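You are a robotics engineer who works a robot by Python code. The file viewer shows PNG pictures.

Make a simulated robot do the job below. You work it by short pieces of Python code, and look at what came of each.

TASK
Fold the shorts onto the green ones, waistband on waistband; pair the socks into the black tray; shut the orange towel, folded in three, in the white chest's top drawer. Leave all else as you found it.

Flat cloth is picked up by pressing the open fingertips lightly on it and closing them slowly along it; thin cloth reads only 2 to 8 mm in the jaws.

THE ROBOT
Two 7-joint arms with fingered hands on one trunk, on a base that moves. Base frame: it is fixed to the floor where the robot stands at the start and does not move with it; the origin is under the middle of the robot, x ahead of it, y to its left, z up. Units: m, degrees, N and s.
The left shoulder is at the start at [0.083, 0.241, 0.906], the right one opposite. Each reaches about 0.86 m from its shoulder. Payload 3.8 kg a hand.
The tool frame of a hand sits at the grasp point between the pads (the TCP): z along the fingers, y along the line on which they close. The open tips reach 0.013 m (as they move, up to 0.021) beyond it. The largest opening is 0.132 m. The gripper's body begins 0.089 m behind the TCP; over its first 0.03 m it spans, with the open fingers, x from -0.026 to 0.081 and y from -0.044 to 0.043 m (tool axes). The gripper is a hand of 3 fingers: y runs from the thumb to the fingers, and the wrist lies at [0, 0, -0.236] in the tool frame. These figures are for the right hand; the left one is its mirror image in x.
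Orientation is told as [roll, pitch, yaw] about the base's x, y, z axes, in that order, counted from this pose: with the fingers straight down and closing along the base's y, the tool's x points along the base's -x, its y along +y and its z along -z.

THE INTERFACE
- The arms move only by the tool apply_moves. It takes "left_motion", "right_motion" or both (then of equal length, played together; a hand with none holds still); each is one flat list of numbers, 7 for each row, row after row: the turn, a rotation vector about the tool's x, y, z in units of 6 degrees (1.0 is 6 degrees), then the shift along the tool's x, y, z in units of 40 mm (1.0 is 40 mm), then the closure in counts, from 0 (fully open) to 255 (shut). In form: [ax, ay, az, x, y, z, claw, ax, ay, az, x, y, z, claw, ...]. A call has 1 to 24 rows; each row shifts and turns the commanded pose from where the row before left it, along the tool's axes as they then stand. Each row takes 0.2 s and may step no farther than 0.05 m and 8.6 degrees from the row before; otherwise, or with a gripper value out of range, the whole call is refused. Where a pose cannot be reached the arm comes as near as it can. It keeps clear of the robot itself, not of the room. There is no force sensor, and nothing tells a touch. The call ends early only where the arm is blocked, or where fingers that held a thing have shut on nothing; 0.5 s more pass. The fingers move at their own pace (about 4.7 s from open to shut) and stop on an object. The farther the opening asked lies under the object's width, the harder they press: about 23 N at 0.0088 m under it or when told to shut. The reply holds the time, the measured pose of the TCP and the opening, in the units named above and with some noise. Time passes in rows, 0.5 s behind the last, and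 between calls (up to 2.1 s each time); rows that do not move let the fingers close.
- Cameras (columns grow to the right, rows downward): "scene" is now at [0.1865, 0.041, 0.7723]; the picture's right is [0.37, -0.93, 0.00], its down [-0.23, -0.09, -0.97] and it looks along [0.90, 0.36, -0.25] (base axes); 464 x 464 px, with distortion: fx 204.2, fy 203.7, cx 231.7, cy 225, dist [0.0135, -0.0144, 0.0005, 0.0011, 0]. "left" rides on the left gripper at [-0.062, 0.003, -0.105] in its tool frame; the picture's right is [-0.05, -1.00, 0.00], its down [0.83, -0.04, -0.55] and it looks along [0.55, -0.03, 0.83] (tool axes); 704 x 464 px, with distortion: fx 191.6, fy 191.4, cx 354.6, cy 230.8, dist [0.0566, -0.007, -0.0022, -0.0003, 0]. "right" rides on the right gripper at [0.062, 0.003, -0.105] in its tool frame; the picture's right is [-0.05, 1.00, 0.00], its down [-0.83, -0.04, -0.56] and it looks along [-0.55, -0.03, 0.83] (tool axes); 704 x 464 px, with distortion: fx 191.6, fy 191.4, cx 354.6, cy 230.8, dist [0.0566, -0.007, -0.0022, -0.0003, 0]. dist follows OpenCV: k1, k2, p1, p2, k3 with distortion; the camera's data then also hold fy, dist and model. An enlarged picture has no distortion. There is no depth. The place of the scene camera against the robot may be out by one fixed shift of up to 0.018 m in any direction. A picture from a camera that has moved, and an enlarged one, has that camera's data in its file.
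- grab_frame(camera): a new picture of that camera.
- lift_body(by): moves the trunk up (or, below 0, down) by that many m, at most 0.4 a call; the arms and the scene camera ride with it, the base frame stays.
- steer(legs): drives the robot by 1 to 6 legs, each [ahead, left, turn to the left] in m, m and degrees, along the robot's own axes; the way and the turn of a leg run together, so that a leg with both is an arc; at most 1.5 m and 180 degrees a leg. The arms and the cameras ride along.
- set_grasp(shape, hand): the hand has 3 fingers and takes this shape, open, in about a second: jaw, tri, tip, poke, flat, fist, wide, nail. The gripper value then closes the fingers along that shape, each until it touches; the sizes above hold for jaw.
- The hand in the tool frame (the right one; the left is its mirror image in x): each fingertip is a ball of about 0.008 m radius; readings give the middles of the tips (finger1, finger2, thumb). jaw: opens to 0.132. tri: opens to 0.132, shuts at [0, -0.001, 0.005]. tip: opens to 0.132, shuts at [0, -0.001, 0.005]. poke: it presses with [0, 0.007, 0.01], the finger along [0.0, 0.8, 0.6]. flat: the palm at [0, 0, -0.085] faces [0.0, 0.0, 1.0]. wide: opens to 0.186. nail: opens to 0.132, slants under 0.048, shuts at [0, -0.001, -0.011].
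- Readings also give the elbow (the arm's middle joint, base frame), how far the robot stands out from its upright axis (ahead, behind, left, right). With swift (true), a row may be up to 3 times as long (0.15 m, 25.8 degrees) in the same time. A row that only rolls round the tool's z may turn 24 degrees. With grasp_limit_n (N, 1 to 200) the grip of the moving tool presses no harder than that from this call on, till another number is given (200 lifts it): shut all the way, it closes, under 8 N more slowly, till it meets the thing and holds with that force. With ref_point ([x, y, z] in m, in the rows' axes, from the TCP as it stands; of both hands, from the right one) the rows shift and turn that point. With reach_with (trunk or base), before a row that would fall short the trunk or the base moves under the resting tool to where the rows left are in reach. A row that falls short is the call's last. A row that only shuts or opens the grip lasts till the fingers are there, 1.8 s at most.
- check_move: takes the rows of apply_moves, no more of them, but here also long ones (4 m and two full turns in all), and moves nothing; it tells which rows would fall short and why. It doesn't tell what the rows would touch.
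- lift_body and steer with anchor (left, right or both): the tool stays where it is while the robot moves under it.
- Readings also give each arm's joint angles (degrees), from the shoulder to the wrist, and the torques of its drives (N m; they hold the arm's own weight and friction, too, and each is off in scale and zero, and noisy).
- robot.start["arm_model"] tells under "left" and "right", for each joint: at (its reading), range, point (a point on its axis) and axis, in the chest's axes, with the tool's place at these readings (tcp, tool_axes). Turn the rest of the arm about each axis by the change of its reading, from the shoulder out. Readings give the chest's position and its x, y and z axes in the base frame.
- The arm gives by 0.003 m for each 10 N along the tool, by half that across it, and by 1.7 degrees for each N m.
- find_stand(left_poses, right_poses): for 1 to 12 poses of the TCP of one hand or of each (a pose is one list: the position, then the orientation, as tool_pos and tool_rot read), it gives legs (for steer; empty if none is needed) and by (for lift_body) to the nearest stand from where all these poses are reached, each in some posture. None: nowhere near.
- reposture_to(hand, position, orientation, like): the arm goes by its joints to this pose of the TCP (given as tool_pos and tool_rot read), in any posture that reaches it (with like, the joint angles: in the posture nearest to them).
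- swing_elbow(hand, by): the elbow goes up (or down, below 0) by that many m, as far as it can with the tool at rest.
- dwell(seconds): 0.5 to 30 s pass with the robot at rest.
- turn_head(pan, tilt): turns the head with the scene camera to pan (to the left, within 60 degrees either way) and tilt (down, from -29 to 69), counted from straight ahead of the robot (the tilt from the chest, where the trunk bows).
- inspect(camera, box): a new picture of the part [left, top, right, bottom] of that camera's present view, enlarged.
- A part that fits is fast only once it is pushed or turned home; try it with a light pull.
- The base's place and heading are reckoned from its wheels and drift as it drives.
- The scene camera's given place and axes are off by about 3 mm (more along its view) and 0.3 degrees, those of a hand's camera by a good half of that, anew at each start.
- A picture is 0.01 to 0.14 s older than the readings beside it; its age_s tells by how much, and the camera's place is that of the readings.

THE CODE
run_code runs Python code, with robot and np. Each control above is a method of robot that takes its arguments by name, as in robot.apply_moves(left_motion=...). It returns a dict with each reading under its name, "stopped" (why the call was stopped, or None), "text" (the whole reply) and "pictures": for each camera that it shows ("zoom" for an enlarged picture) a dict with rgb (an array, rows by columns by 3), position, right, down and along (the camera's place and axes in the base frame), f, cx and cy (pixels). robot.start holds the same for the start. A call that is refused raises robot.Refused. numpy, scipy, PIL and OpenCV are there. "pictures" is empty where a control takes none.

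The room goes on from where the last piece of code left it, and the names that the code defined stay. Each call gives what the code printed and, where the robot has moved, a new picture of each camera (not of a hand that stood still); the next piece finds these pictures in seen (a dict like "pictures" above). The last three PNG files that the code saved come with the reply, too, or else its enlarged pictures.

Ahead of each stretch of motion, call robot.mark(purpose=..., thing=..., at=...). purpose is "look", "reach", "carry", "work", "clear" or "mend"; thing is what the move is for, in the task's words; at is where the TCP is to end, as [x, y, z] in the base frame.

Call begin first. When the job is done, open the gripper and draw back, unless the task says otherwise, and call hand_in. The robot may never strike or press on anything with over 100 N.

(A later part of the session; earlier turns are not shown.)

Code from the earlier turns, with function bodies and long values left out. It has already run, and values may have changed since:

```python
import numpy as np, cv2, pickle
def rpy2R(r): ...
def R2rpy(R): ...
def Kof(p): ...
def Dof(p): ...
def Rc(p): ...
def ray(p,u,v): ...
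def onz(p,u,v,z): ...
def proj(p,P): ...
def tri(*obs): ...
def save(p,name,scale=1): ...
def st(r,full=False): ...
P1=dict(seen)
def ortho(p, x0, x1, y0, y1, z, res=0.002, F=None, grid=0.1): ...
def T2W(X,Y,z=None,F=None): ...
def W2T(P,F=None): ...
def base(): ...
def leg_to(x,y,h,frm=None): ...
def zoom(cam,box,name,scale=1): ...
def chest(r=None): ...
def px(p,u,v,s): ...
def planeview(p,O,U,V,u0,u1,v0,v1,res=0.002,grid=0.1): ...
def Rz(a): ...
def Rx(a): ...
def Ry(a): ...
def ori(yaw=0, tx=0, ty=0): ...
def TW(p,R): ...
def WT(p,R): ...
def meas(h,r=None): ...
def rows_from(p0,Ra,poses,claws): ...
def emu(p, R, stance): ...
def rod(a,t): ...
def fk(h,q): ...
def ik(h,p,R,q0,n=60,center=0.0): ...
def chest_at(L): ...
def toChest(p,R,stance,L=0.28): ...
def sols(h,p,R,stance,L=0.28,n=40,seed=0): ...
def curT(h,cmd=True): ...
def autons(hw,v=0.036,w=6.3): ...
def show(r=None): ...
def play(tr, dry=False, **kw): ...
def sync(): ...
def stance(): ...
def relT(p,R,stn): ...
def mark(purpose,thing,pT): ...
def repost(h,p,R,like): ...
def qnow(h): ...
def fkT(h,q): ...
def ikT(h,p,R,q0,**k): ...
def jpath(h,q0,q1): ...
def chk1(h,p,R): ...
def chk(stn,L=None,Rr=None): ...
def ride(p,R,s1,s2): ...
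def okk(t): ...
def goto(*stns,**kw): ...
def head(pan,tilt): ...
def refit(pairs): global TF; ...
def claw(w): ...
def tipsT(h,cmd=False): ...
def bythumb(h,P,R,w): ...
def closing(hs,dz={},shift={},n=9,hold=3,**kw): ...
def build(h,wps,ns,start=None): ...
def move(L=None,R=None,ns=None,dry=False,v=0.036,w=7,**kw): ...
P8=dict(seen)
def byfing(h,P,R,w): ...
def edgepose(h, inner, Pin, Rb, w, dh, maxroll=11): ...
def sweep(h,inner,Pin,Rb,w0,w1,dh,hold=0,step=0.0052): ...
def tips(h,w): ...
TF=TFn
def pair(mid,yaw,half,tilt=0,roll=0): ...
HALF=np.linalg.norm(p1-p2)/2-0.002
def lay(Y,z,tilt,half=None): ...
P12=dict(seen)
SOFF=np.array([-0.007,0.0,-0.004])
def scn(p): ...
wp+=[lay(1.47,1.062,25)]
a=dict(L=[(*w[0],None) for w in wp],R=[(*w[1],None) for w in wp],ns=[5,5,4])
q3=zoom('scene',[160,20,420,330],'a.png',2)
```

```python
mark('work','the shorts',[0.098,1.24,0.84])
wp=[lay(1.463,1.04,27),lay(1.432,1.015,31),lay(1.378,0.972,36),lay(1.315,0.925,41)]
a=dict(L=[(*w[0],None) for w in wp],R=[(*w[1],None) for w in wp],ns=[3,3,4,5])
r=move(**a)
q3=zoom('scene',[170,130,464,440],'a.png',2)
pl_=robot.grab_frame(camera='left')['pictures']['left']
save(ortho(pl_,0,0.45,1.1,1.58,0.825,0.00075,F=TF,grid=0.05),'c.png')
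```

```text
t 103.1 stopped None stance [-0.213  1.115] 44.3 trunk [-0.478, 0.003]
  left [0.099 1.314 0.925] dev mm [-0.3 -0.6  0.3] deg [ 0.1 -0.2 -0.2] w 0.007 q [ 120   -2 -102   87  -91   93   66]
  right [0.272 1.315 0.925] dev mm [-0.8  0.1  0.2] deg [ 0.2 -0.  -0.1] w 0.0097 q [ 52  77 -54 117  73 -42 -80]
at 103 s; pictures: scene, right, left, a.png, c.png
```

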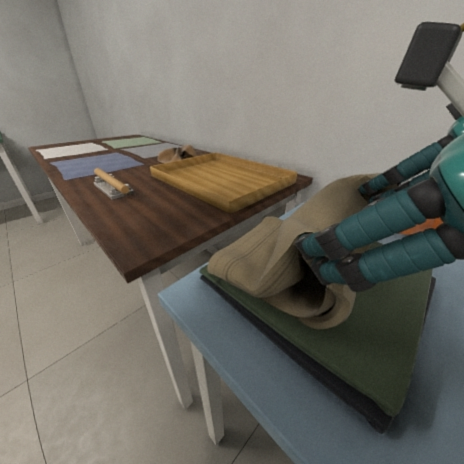

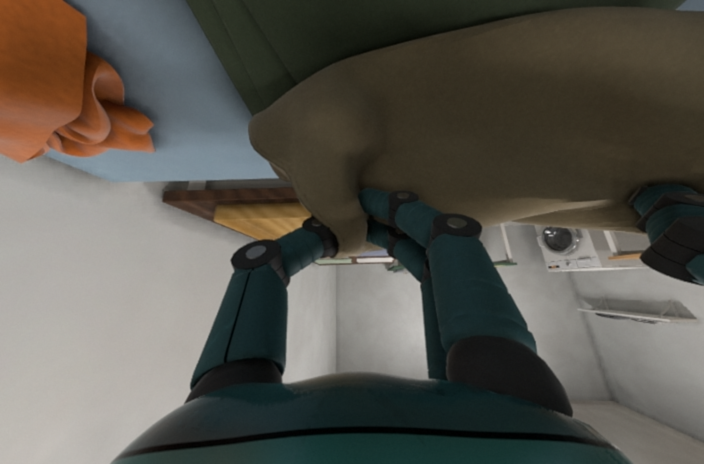

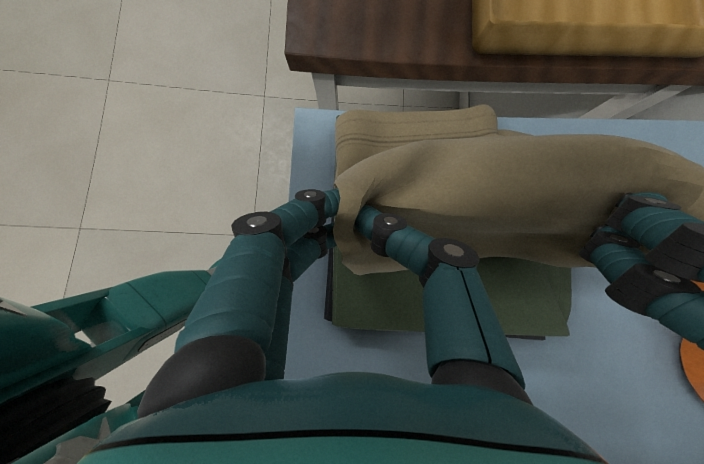

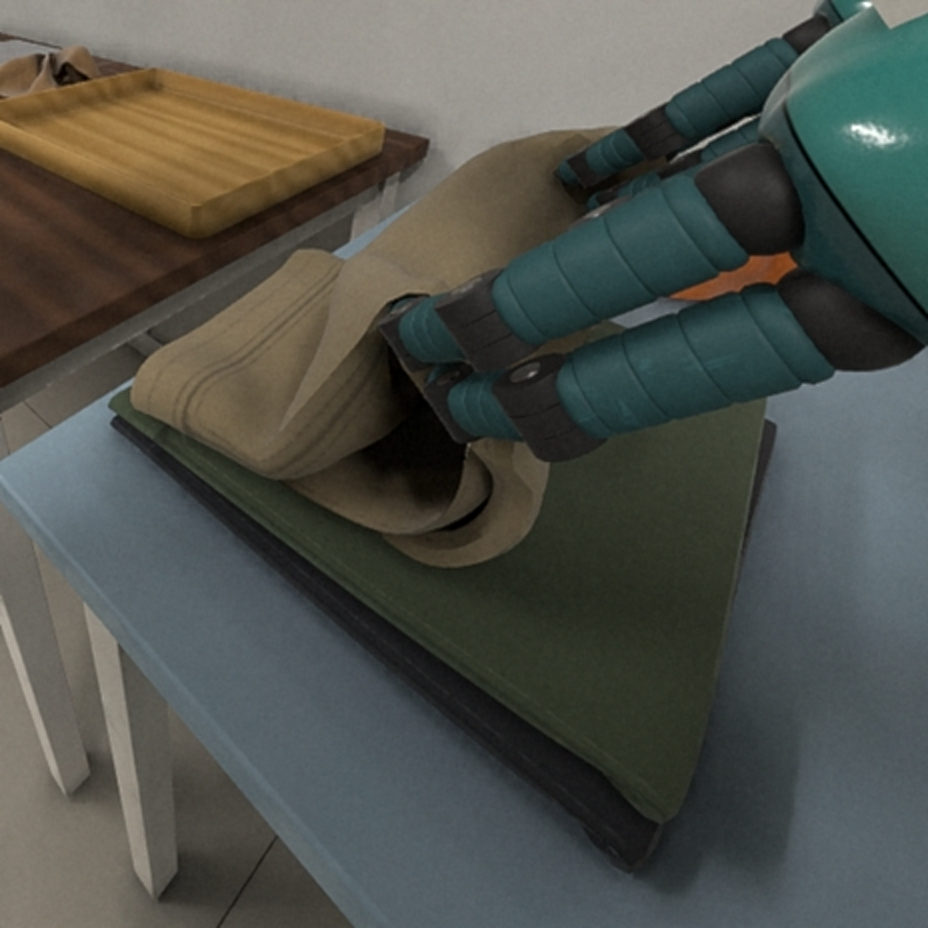

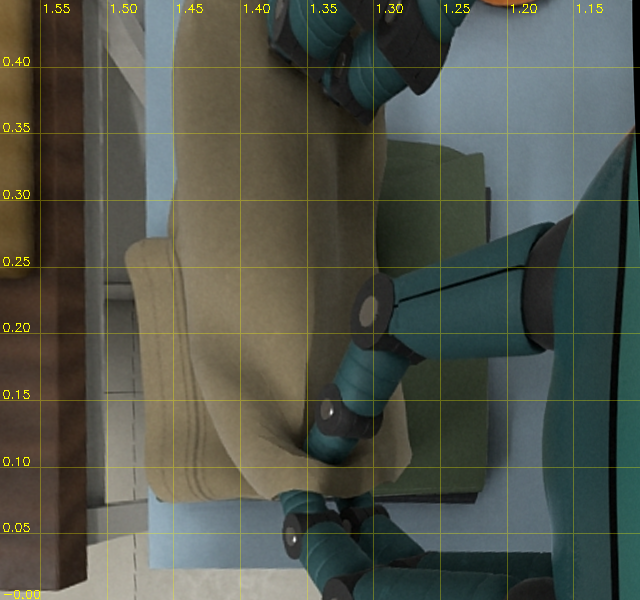

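```python
XM=0.189
wp=[lay(1.268,0.885,44,HALF+0.001),lay(1.236,0.843,45,HALF+0.002)]
a=dict(L=[(*w[0],None) for w in wp],R=[(*w[1],None) for w in wp],ns=[5,5])
move(**a,dry=True)
r=move(**a)
q3=zoom('scene',[170,130,464,440],'a.png',2)
```

```text
rows [5, 5]
every row is in reach
t 105.7 stopped None stance [-0.213  1.115] 44.3 trunk [-0.478, 0.003]
  left [0.1   1.237 0.844] dev mm [-0.1  0.7  0.5] deg [ 0.1 -0.1 -0. ] w 0.007 q [ 112  -23 -107   67  -93   96   68]
  right [0.278 1.236 0.844] dev mm [-0.4  0.1  1.1] deg [-0.1  0.1  0. ] w 0.0095 q [ 36  84 -57 118  71 -20 -90]
at 106 s; pictures: scene, right, left, a.png
```

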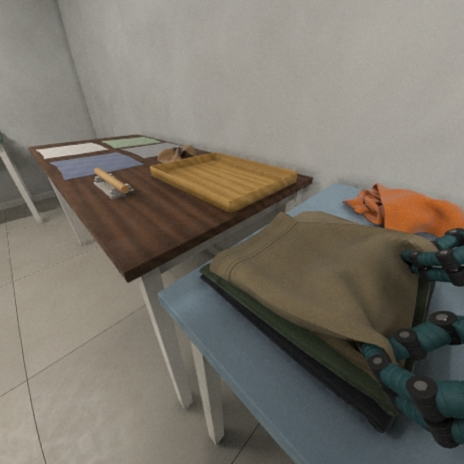

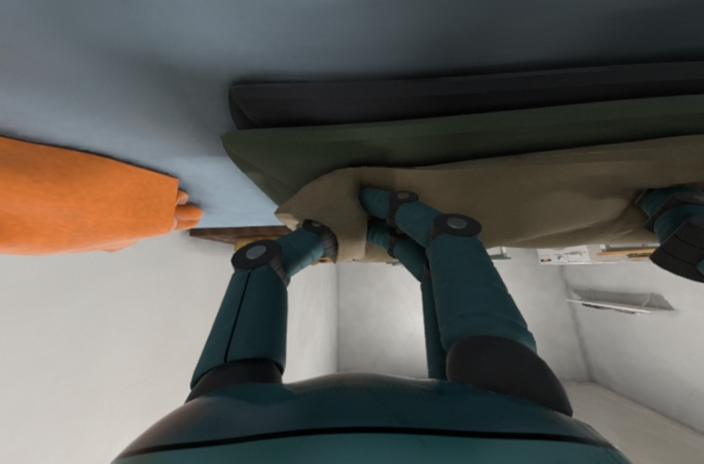

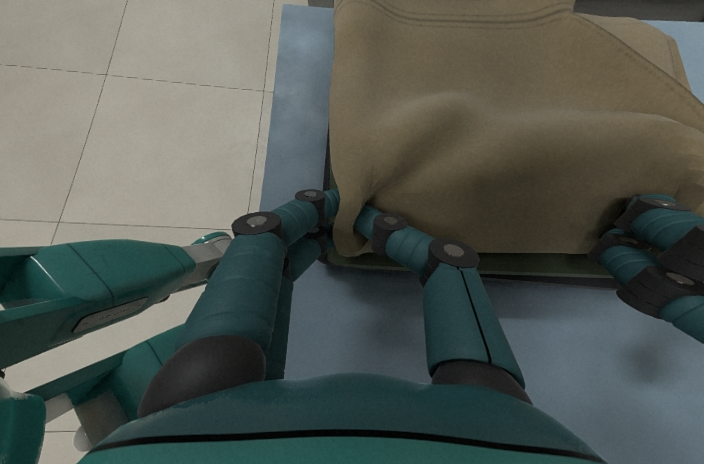

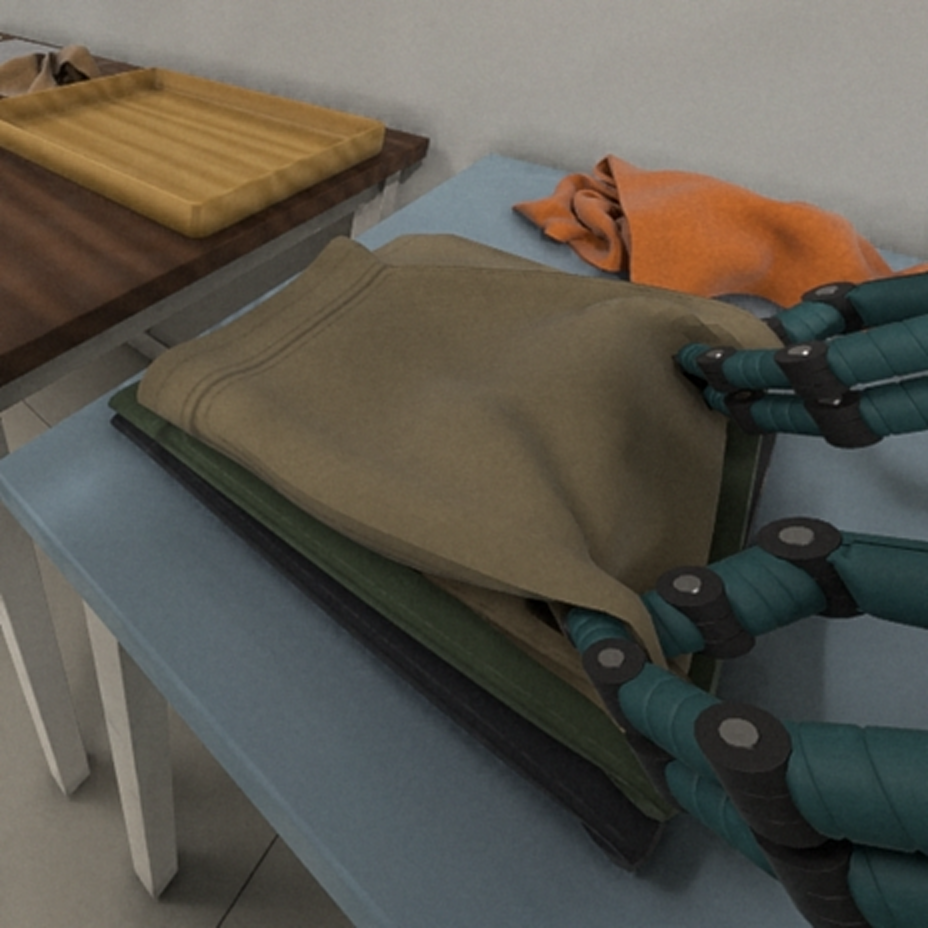

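```python
p1,R1=curT('left');p2,R2=curT('right');c=claw(0.066)
Ra=Rz(90)@ori(0,36,0);Rb_=Rz(90)@ori(0,15,0)
a=dict(L=[(p1+[-0.031,0.0,0.0],Ra,c),(None,None,None),(p1+[-0.03,-0.012,0.05],Rz(90)@ori(0,28,0),None),([0.10,1.25,0.98],Rz(75)@ori(0,10,0),None)],
       R=[(p2+[0.033,0.0,0.0],Ra,c),(None,None,None),(p2+[0.037,-0.012,0.05],Rz(90)@ori(0,28,0),None),([0.32,1.20,0.98],Rz(75)@ori(0,10,0),None)],ns=[12,1,3,4])
move(**a,dry=True)
```

```text
rows [12, 1, 3, 4]
every row is in reach
at 106 s; pictures: scene
```

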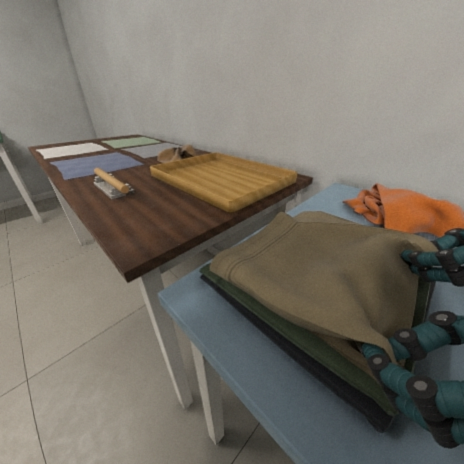

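```python
mark('clear','the shorts',[0.10,1.25,0.98])
a=dict(L=[(None,None,claw(0.02))]+a['L'],R=[(None,None,claw(0.02))]+a['R'],ns=[3,10,1,3,4])
r=move(**a)
q3=zoom('scene',[170,130,464,440],'a.png',2)
P13={c:robot.grab_frame(camera=c)['pictures'][c] for c in('left','right')}
save(np.hstack([ortho(P13[c],0,0.45,1.1,1.58,0.822,0.00075,F=TF,grid=0.05) for c in P13]),'c.png')
```

```text
t 111.3 stopped None stance [-0.213  1.115] 44.3 trunk [-0.478, 0.003]
  left [0.1   1.25  0.981] dev mm [-0.3 -0.4  1.1] deg [ 0.3 -0.1  0. ] w 0.0656 q [113  13 -83  96 -85  85  46]
  right [0.32  1.2   0.981] dev mm [-0.3 -0.3  1.1] deg [ 0.1 -0.1  0.1] w 0.0653 q [ 69  84 -56 112  92 -79 -75]
at 111 s; pictures: scene, right, left, a.png, c.png
```

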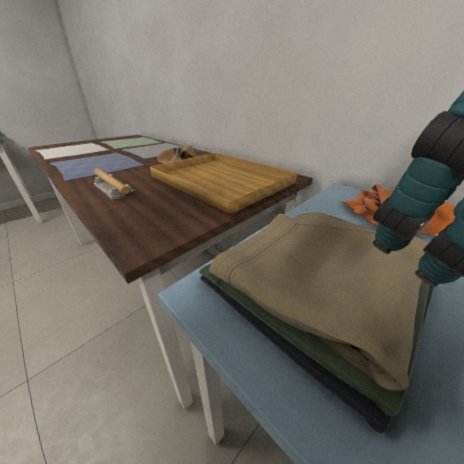

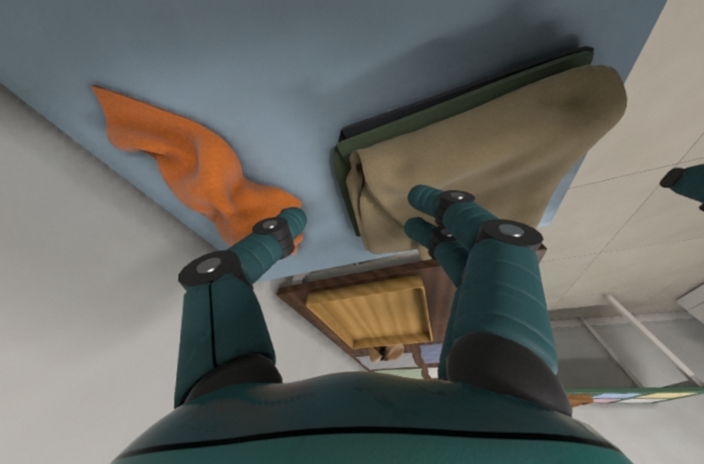

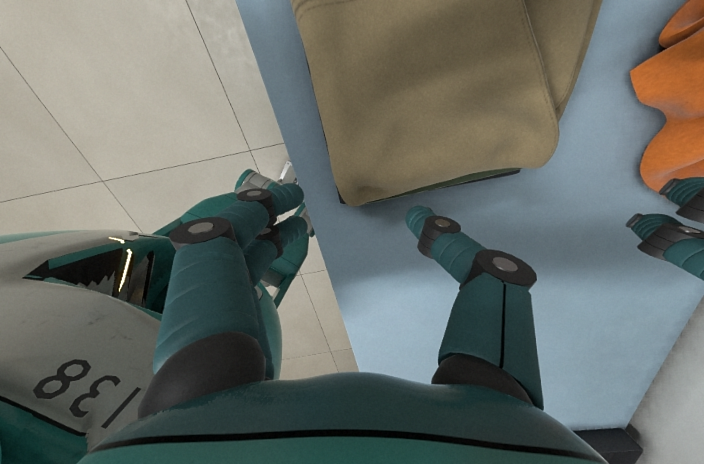

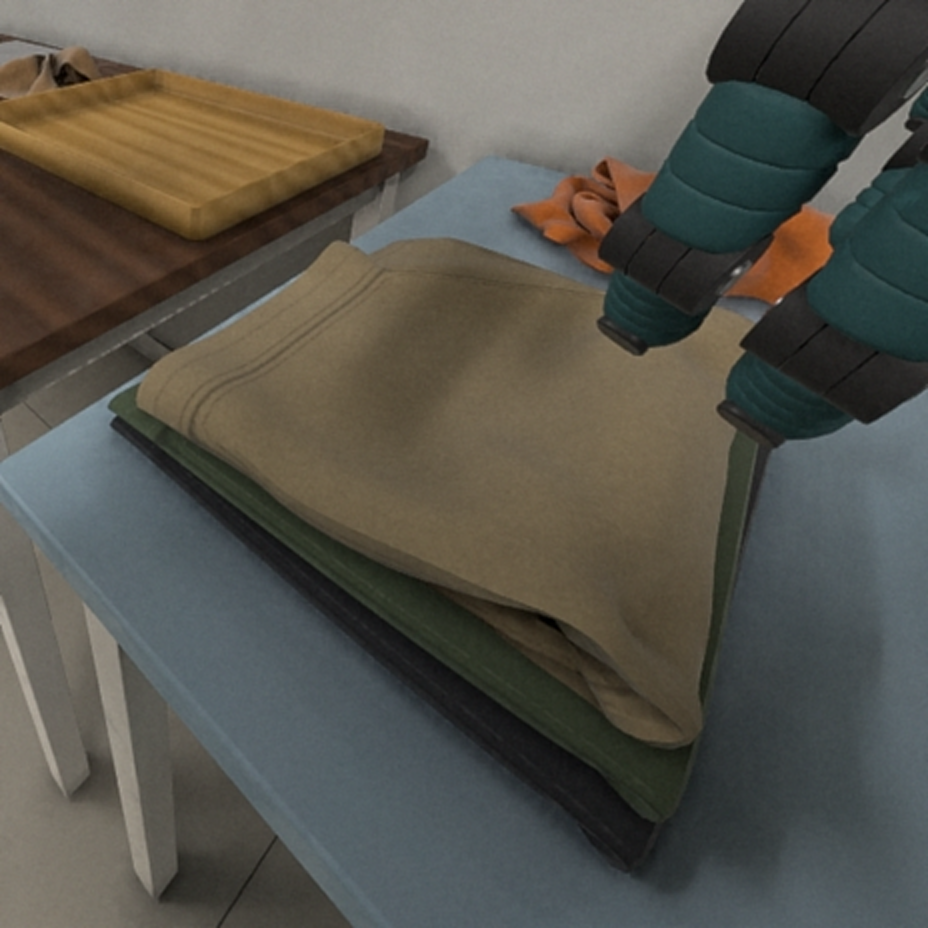

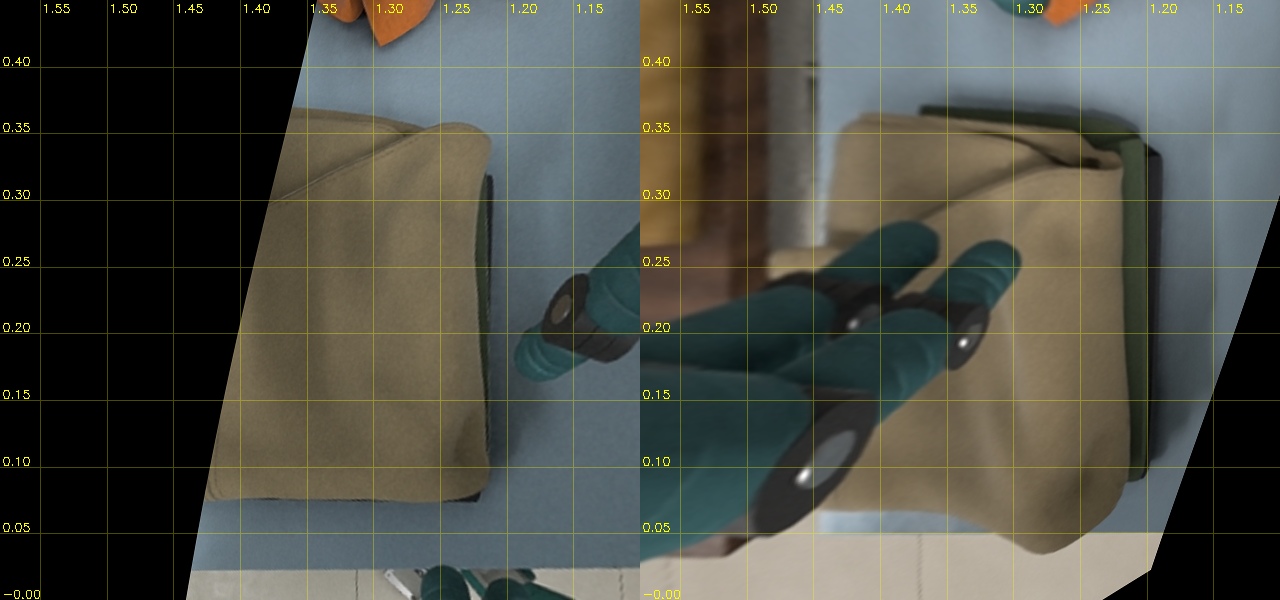

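```python
def onX(o,X):
    oo,d=ray(*o);oo=W2T(oo);d=Rz(-TF[2])@d;return oo+d*(X-oo[0])/d[0]
for u,v in ((600,615),(545,600),(690,745),(640,665),(450,585),(330,520),(140,385),(140,410),(400,590),(672,818)):
    print((u,v),onX(px(scn(q3),u,v,2),0.082))
zz=zoom('right',[480,30,660,170],'a.png',1.5)
zz=zoom('scene',[320,300,430,410],'b.png',1.5)
```

```text
(600, 615) [0.082 1.238 0.869]
(545, 600) [0.082 1.251 0.86 ]
(690, 745) [0.082 1.205 0.841]
(640, 665) [0.082 1.224 0.86 ]
(450, 585) [0.082 1.277 0.837]
(330, 520) [0.082 1.328 0.825]
(140, 385) [0.082 1.455 0.82 ]
(140, 410) [0.082 1.457 0.799]
(400, 590) [0.082 1.292 0.814]
(672, 818) [0.082 1.196 0.804]
at 111 s; pictures: a.png, b.png
```

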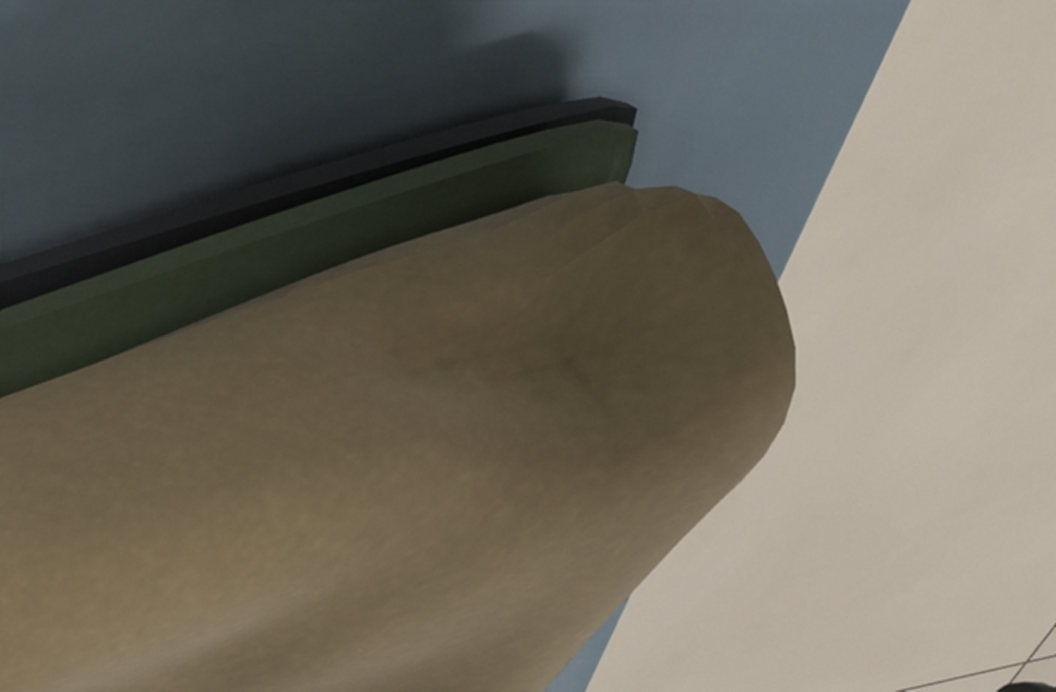

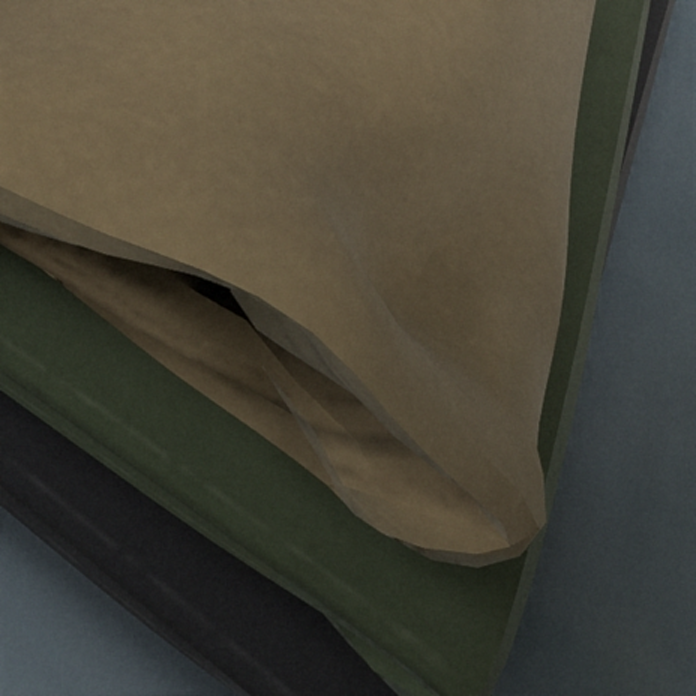

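```python
Rp=Rz(90)@ori(0,5,0);pp=byfing('left',[0.088,1.243,0.829],Rp,0.066);print(pp)
mark('work','the shorts',pp)
a=dict(L=[(pp+[0,0,0.06],Rp,None),(pp,None,None),(None,None,None),(pp+[0,0,0.06],None,None),([0.13,1.30,0.97],ori(70),None)],ns=[4,5,1,4,4])
move(**a,dry=True)
r=move(**a)
zz=zoom('scene',[170,130,464,440],'a.png',2)
```

```text
[0.129 1.243 0.834]
rows [4, 5, 1, 4, 4]
every row is in reach
t 115.4 stopped None stance [-0.213  1.115] 44.3 trunk [-0.478, 0.003]
  left [0.129 1.3   0.971] dev mm [-0.9  0.2  0.7] deg [-0.1  0.   0. ] w 0.0655 q [106  18 -81  87 -82  82  25]
  right [0.32 1.2  0.98] dev mm [-0.2 -0.2  0.3] deg [ 0.1 -0.1  0.1] w 0.0653 q [ 69  84 -56 112  92 -79 -75]
at 115 s; pictures: scene, left, a.png
```

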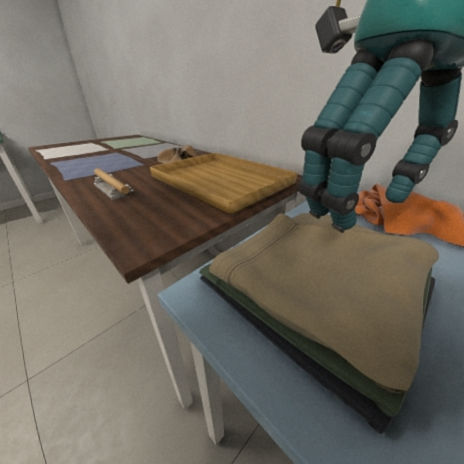

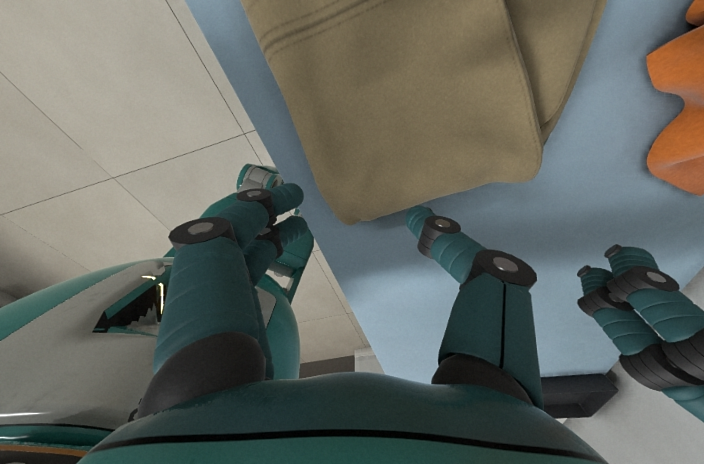

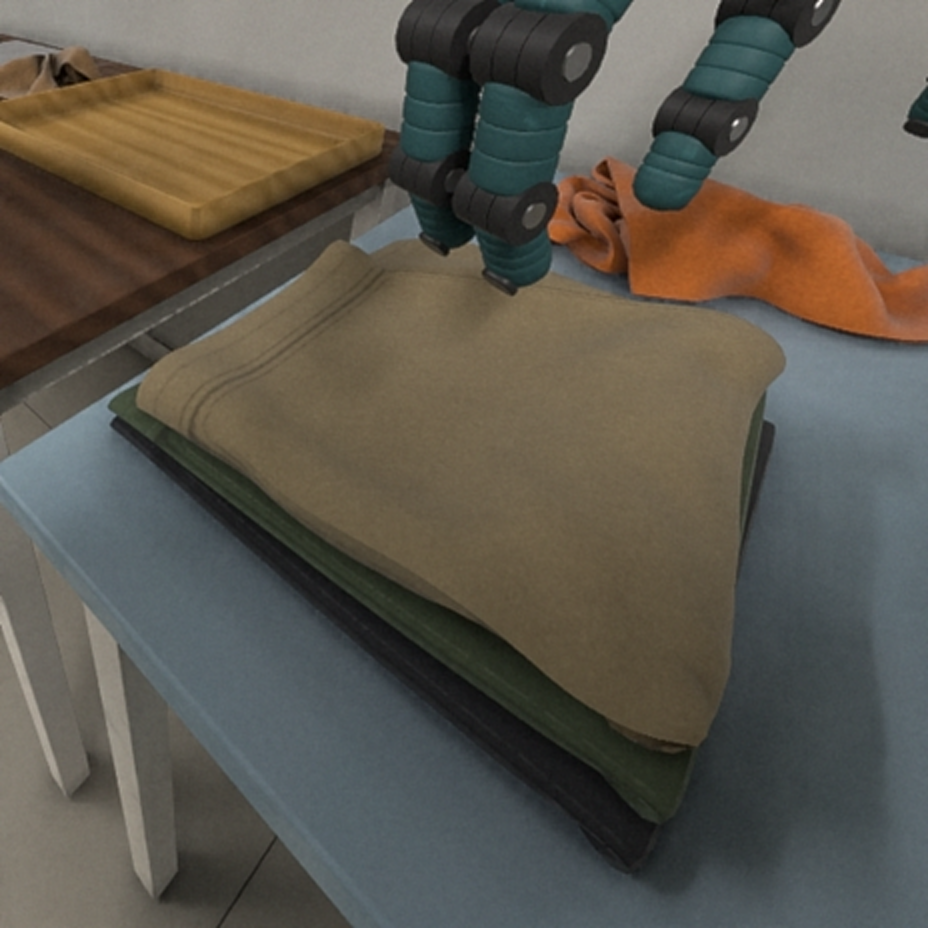

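```python
show()
print('near corner',[onX(px(scn(zz),u,v,2),0.082) for u,v in ((500,640),(600,712),(690,745))])
print('far corner',[onX(px(scn(zz),u,v,2),0.335) for u,v in ((720,308),(760,325),(786,355),(765,395))])
zr=zoom('right',[300,120,420,260],'a.png',1.5)
save(np.hstack([ortho(P1['left'],-0.05,0.72,-0.05,0.5,0.783,0.001,F=(0.218,0.487,8.3),grid=0.05),ortho(P8['right'],-0.05,0.72,-0.05,0.5,0.783,0.001,F=TF,grid=0.05)]),'c.png')
```

```text
t 115.4 stopped None stance [-0.213  1.115] 44.3 trunk [-0.478, 0.003]
  left [0.129 1.3   0.971] dev mm [-0.9  0.2  0.7] deg [-0.1  0.   0. ] w 0.0655 q [106  18 -81  87 -82  82  25]
  right [0.32 1.2  0.98] dev mm [-0.2 -0.2  0.3] deg [ 0.1 -0.1  0.1] w 0.0653 q [ 69  84 -56 112  92 -79 -75]
near corner [array([0.082, 1.256, 0.828]), array([0.082, 1.224, 0.828]), array([0.082, 1.205, 0.842])]
far corner [array([0.335, 1.236, 0.856]), array([0.335, 1.217, 0.853]), array([0.335, 1.201, 0.841]), array([0.335, 1.198, 0.813])]
at 115 s; pictures: a.png, c.png
```

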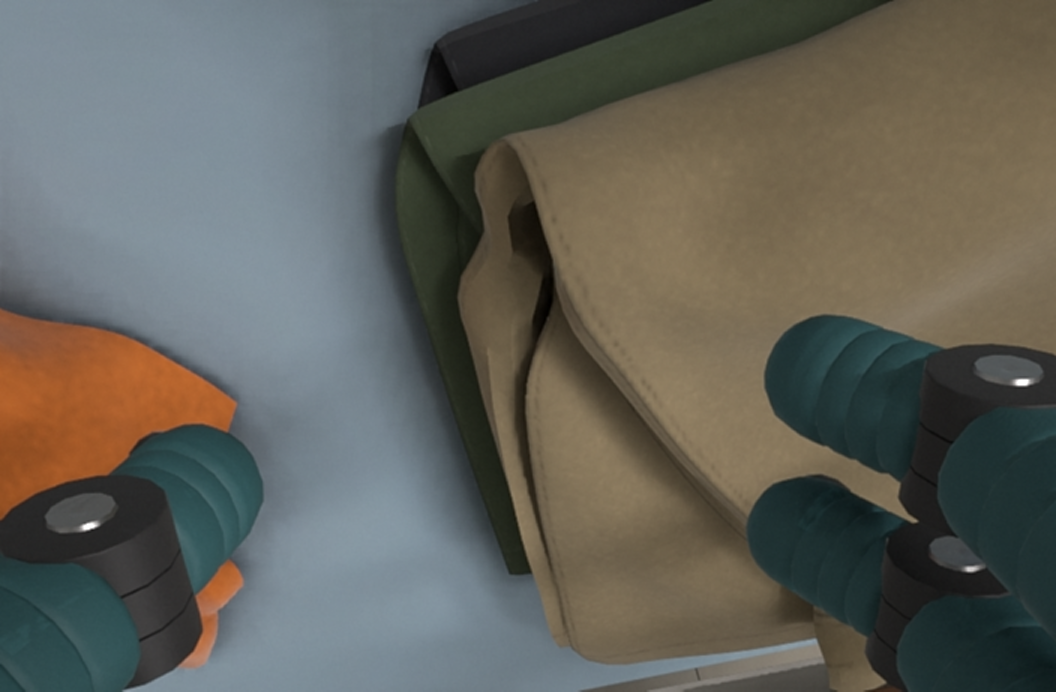

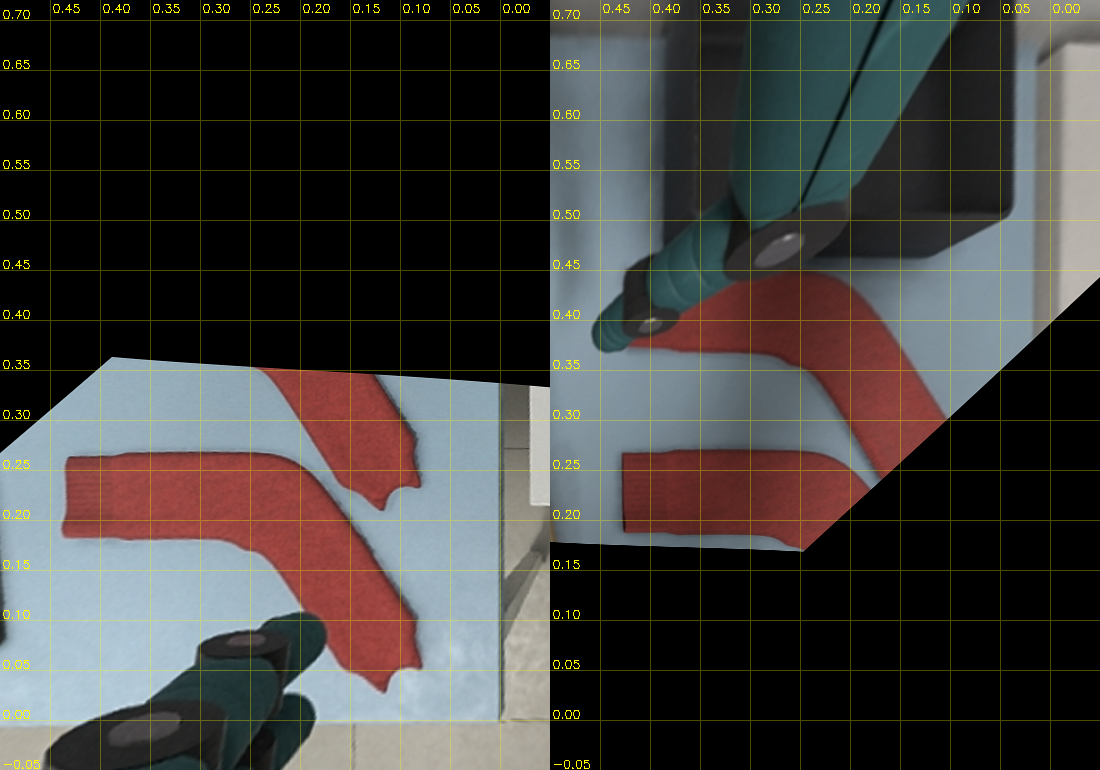

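```python
S5=(-0.205,0.24,0)
hl=([0.385,0.40,0.94],ori(0,10));hr=([0.27,0.125,0.94],ori(-53))
print(chk(S5,[hl,([0.412,0.405,0.79],ori(0,10))],[hr,([0.26,0.12,0.79],ori(-53))]))
pl,Rl=relT(*hl,S5);pr,Rr=relT(*hr,S5);print(pl,pr)
Rp=Rz(85)@ori(0,5,0);pp=bythumb('right',[0.322,1.243,0.829],Rp,0.066);print(pp)
a=dict(R=[(pp+[0,0,0.06],Rp,None),(pp,None,None),(None,None,None),(pp+[0,0,0.06],None,None)],ns=[4,5,1,4])
move(**a,dry=True)
mark('work','the shorts',pp)
r=move(**a)
mark('reach','the socks',[0.412,0.405,0.79])
a=dict(L=[(pl,Rl,claw(0.045))],R=[(pr,Rr,claw(0.045))],ns=[14])
move(**a,dry=True)
r=move(**a)
zz=zoom('scene',[170,130,464,440],'a.png',2)
```

```text
every row is in reach
[0.097 1.641 0.94 ] [0.207 1.364 0.94 ]
[0.281 1.246 0.833]
rows [4, 5, 1, 4]
every row is in reach
t 118.5 stopped None stance [-0.213  1.115] 44.3 trunk [-0.478, 0.003]
  left [0.129 1.3   0.97 ] dev mm [-0.8  0.2  0. ] deg [-0.1  0.   0.1] w 0.0655 q [106  18 -81  87 -82  83  25]
  right [0.28  1.246 0.894] dev mm [-0.4  0.1  1.1] deg [-0.1 -0.2 -0.1] w 0.0653 q [ 68  69 -64 108  83 -79 -76]
rows [14]
every row is in reach
t 121.8 stopped None stance [-0.213  1.115] 44.3 trunk [-0.478, 0.003]
  left [0.096 1.641 0.94 ] dev mm [-0.5  0.  -0.1] deg [-0.2  0.1  0.1] w 0.0445 q [ 94  46 -83  74 -90  75 -42]
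  right [0.206 1.365 0.941] dev mm [-0.7  0.5  0.5] deg [ 0.1 -0.   0. ] w 0.0451 q [ 82  46 -63  94  84 -94  27]
at 122 s; pictures: scene, right, left, a.png
```

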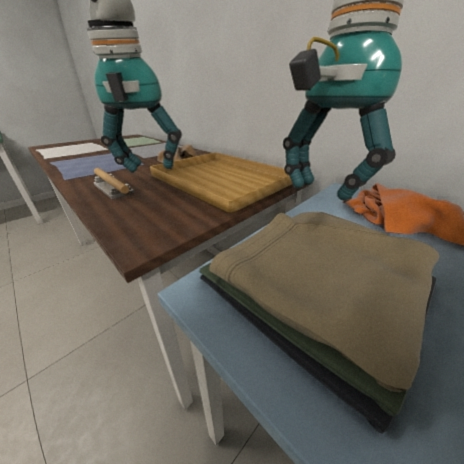

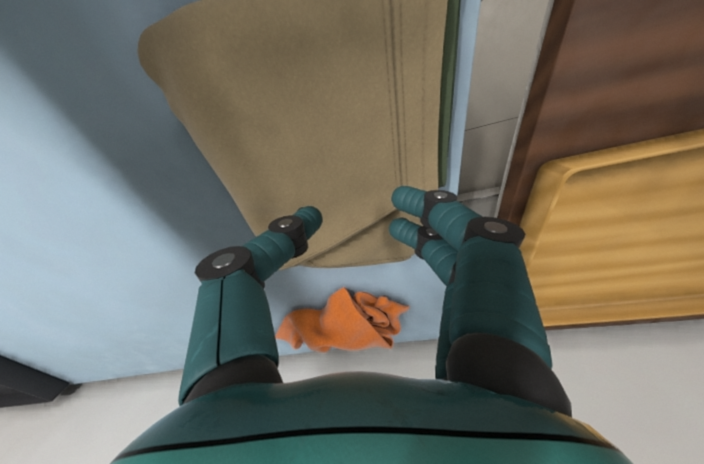

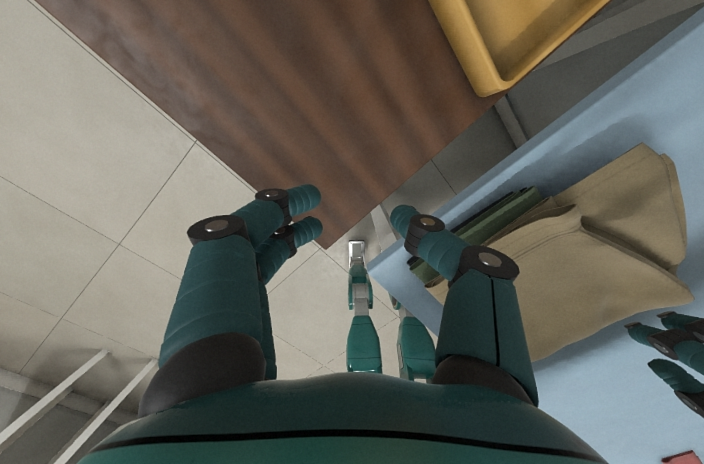

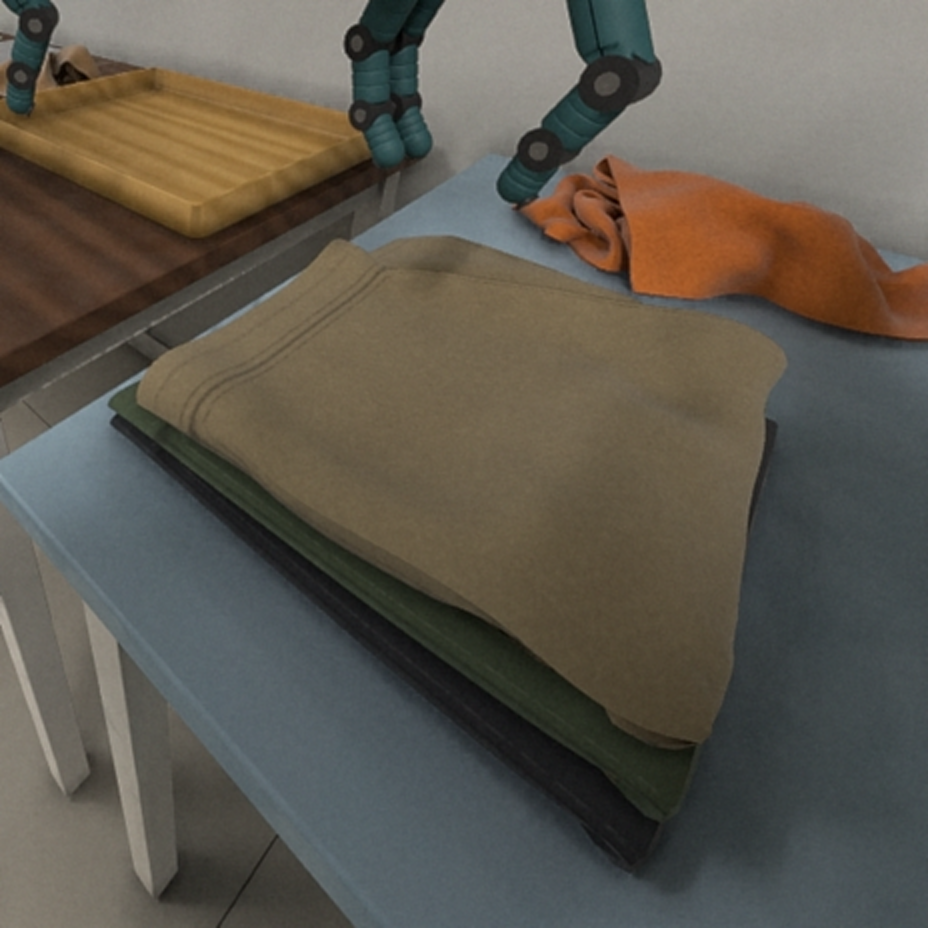

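```python
P14=dict(seen);TF14=TF
za=zoom('left',[400,120,704,380],'a.png',1.5)
zt14=zoom('right',[265,270,425,370],'b.png',1.5)
zs14=zoom('scene',[330,150,464,284],'c.png',2)
```

```text
at 122 s; pictures: a.png, b.png, c.png
```

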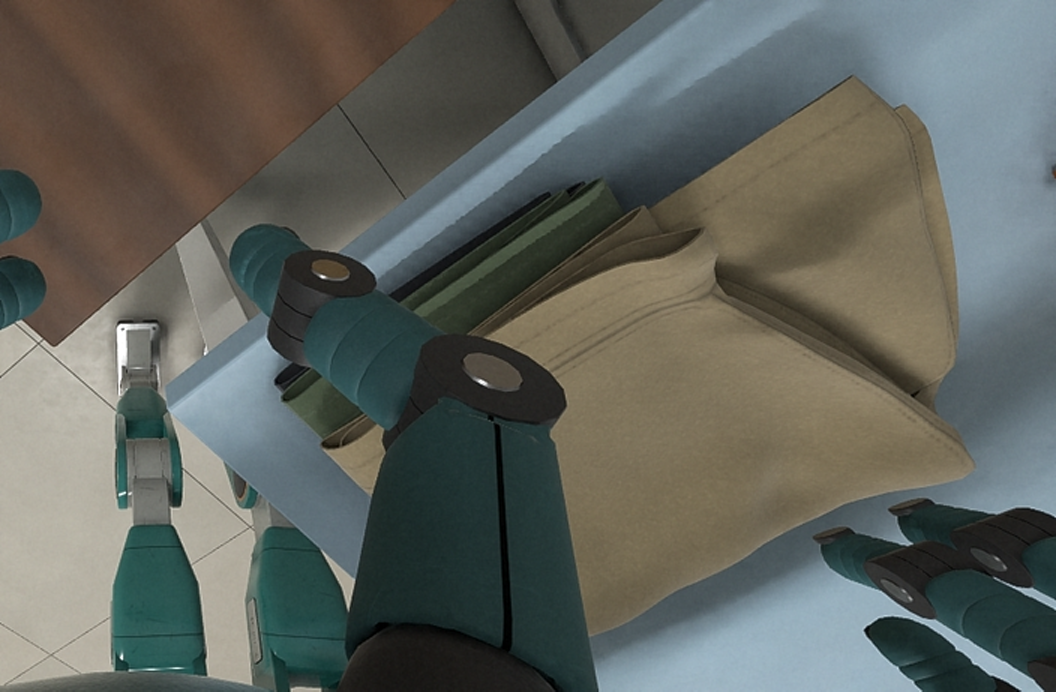

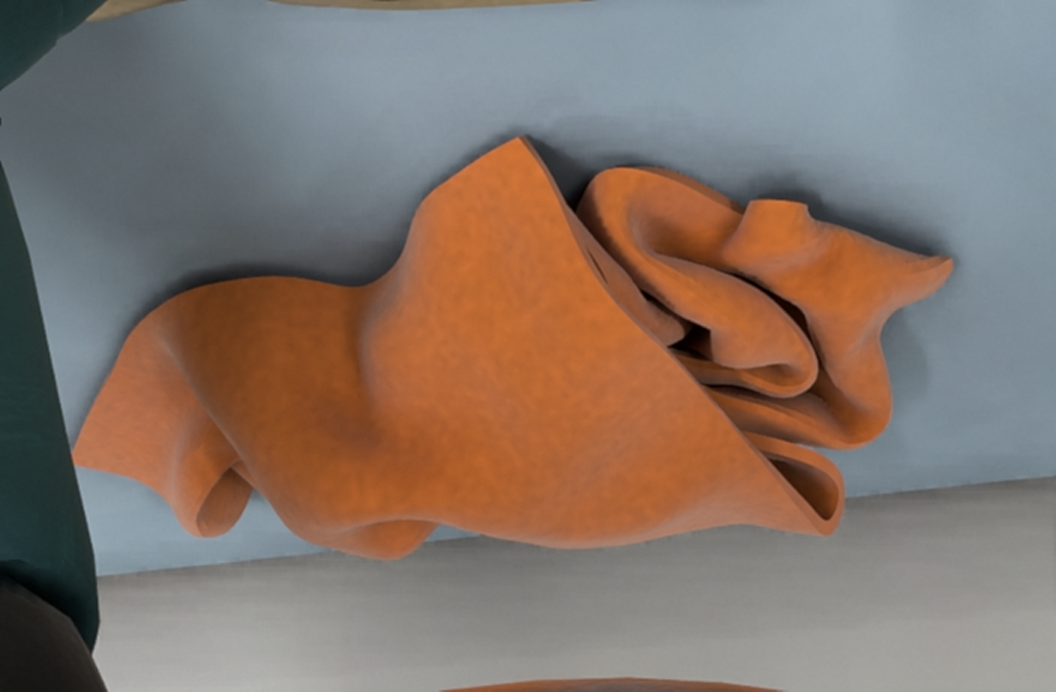

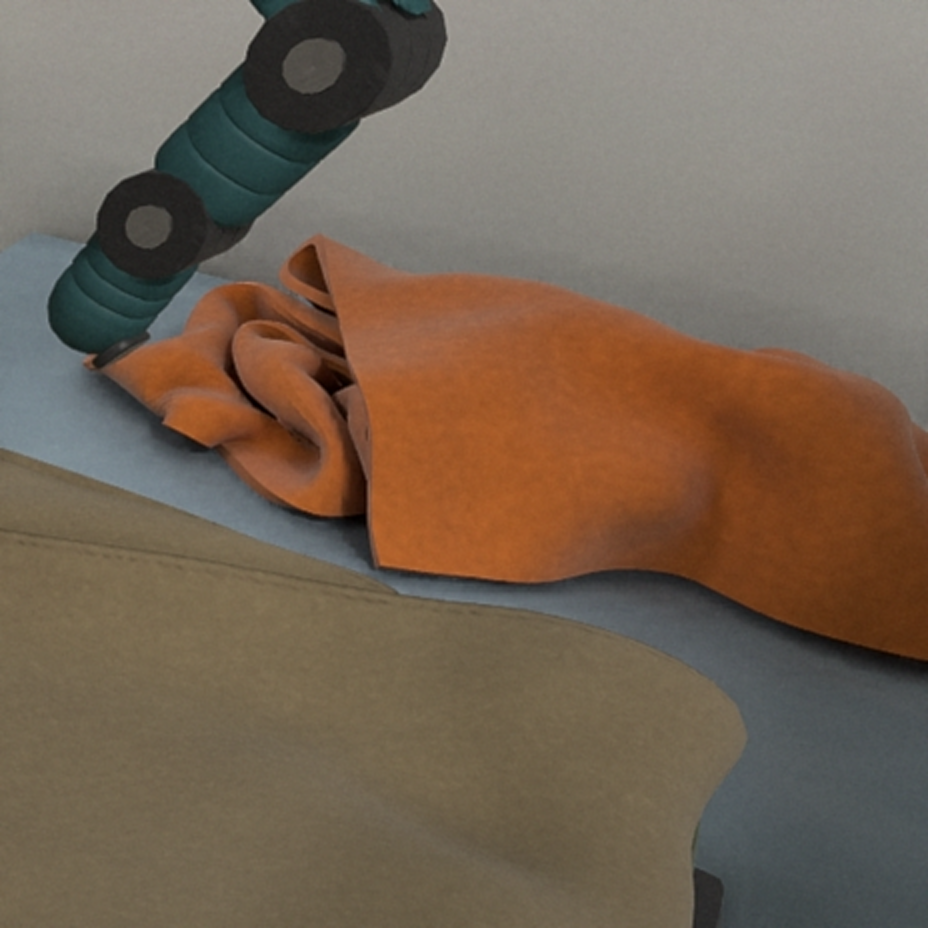

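```python
r=goto((-0.24,0.98,0),(-0.215,0.24,0));sync()
```

```text
t 131.0 stopped None stance [-0.228  0.234] -1.4 trunk [-0.479, 0.003]
  left [0.368 0.379 0.941] dev mm [ 1.8 -1.5  0.5] deg [-0.1  0.2  0.4] w 0.0444 q [ 94  46 -83  74 -90  75 -42]
  right [0.247 0.106 0.94 ] dev mm [ 3.  -2.2  0.3] deg [ 0.1 -0.1  0.3] w 0.0457 q [ 81  46 -63  94  84 -94  27]
at 131 s; pictures: scene, right, left
```

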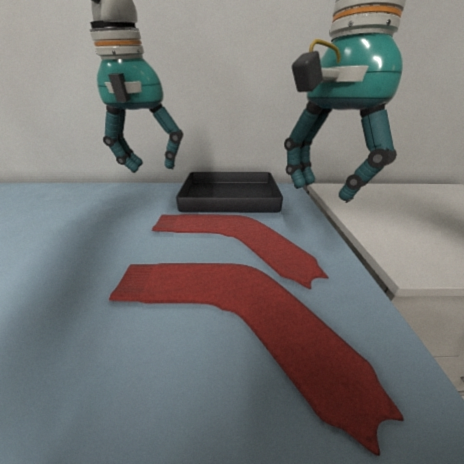

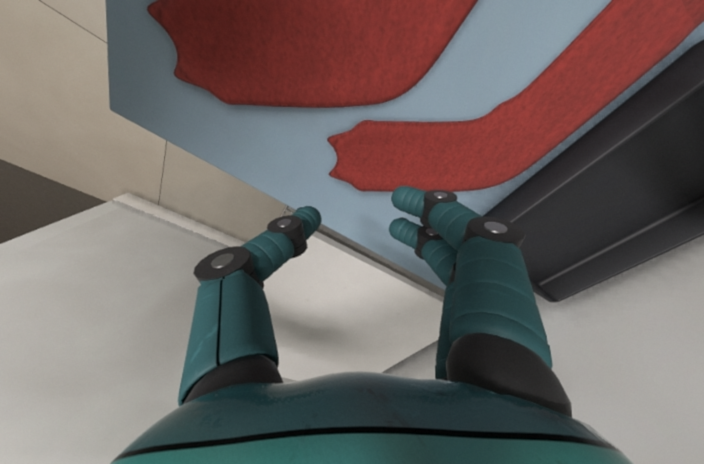

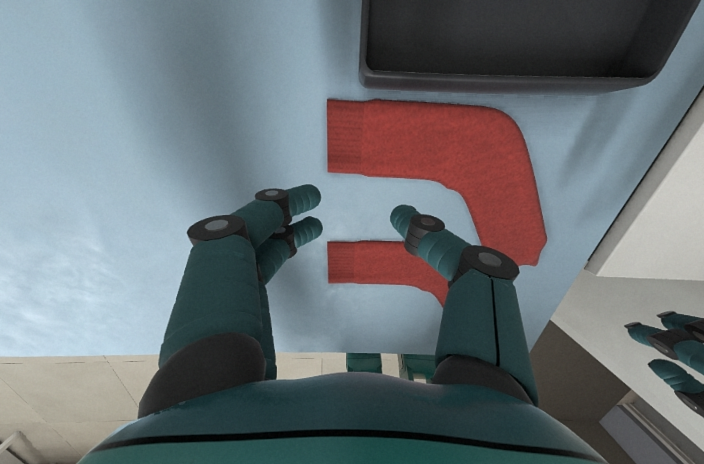

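```python
P15=dict(seen)
save(np.hstack([ortho(P15['left'],-0.05,0.75,-0.05,0.5,0.782,0.001,F=TF,grid=0.05),ortho(P15['right'],-0.05,0.75,-0.05,0.5,0.782,0.001,F=TF,grid=0.05),ortho(scn(P15['scene']),-0.05,0.75,-0.05,0.5,0.782,0.001,F=TF,grid=0.05)]),'c.png')
zs=zoom('scene',[100,150,380,430],'a.png',2)
```

```text
at 131 s; pictures: c.png, a.png
```

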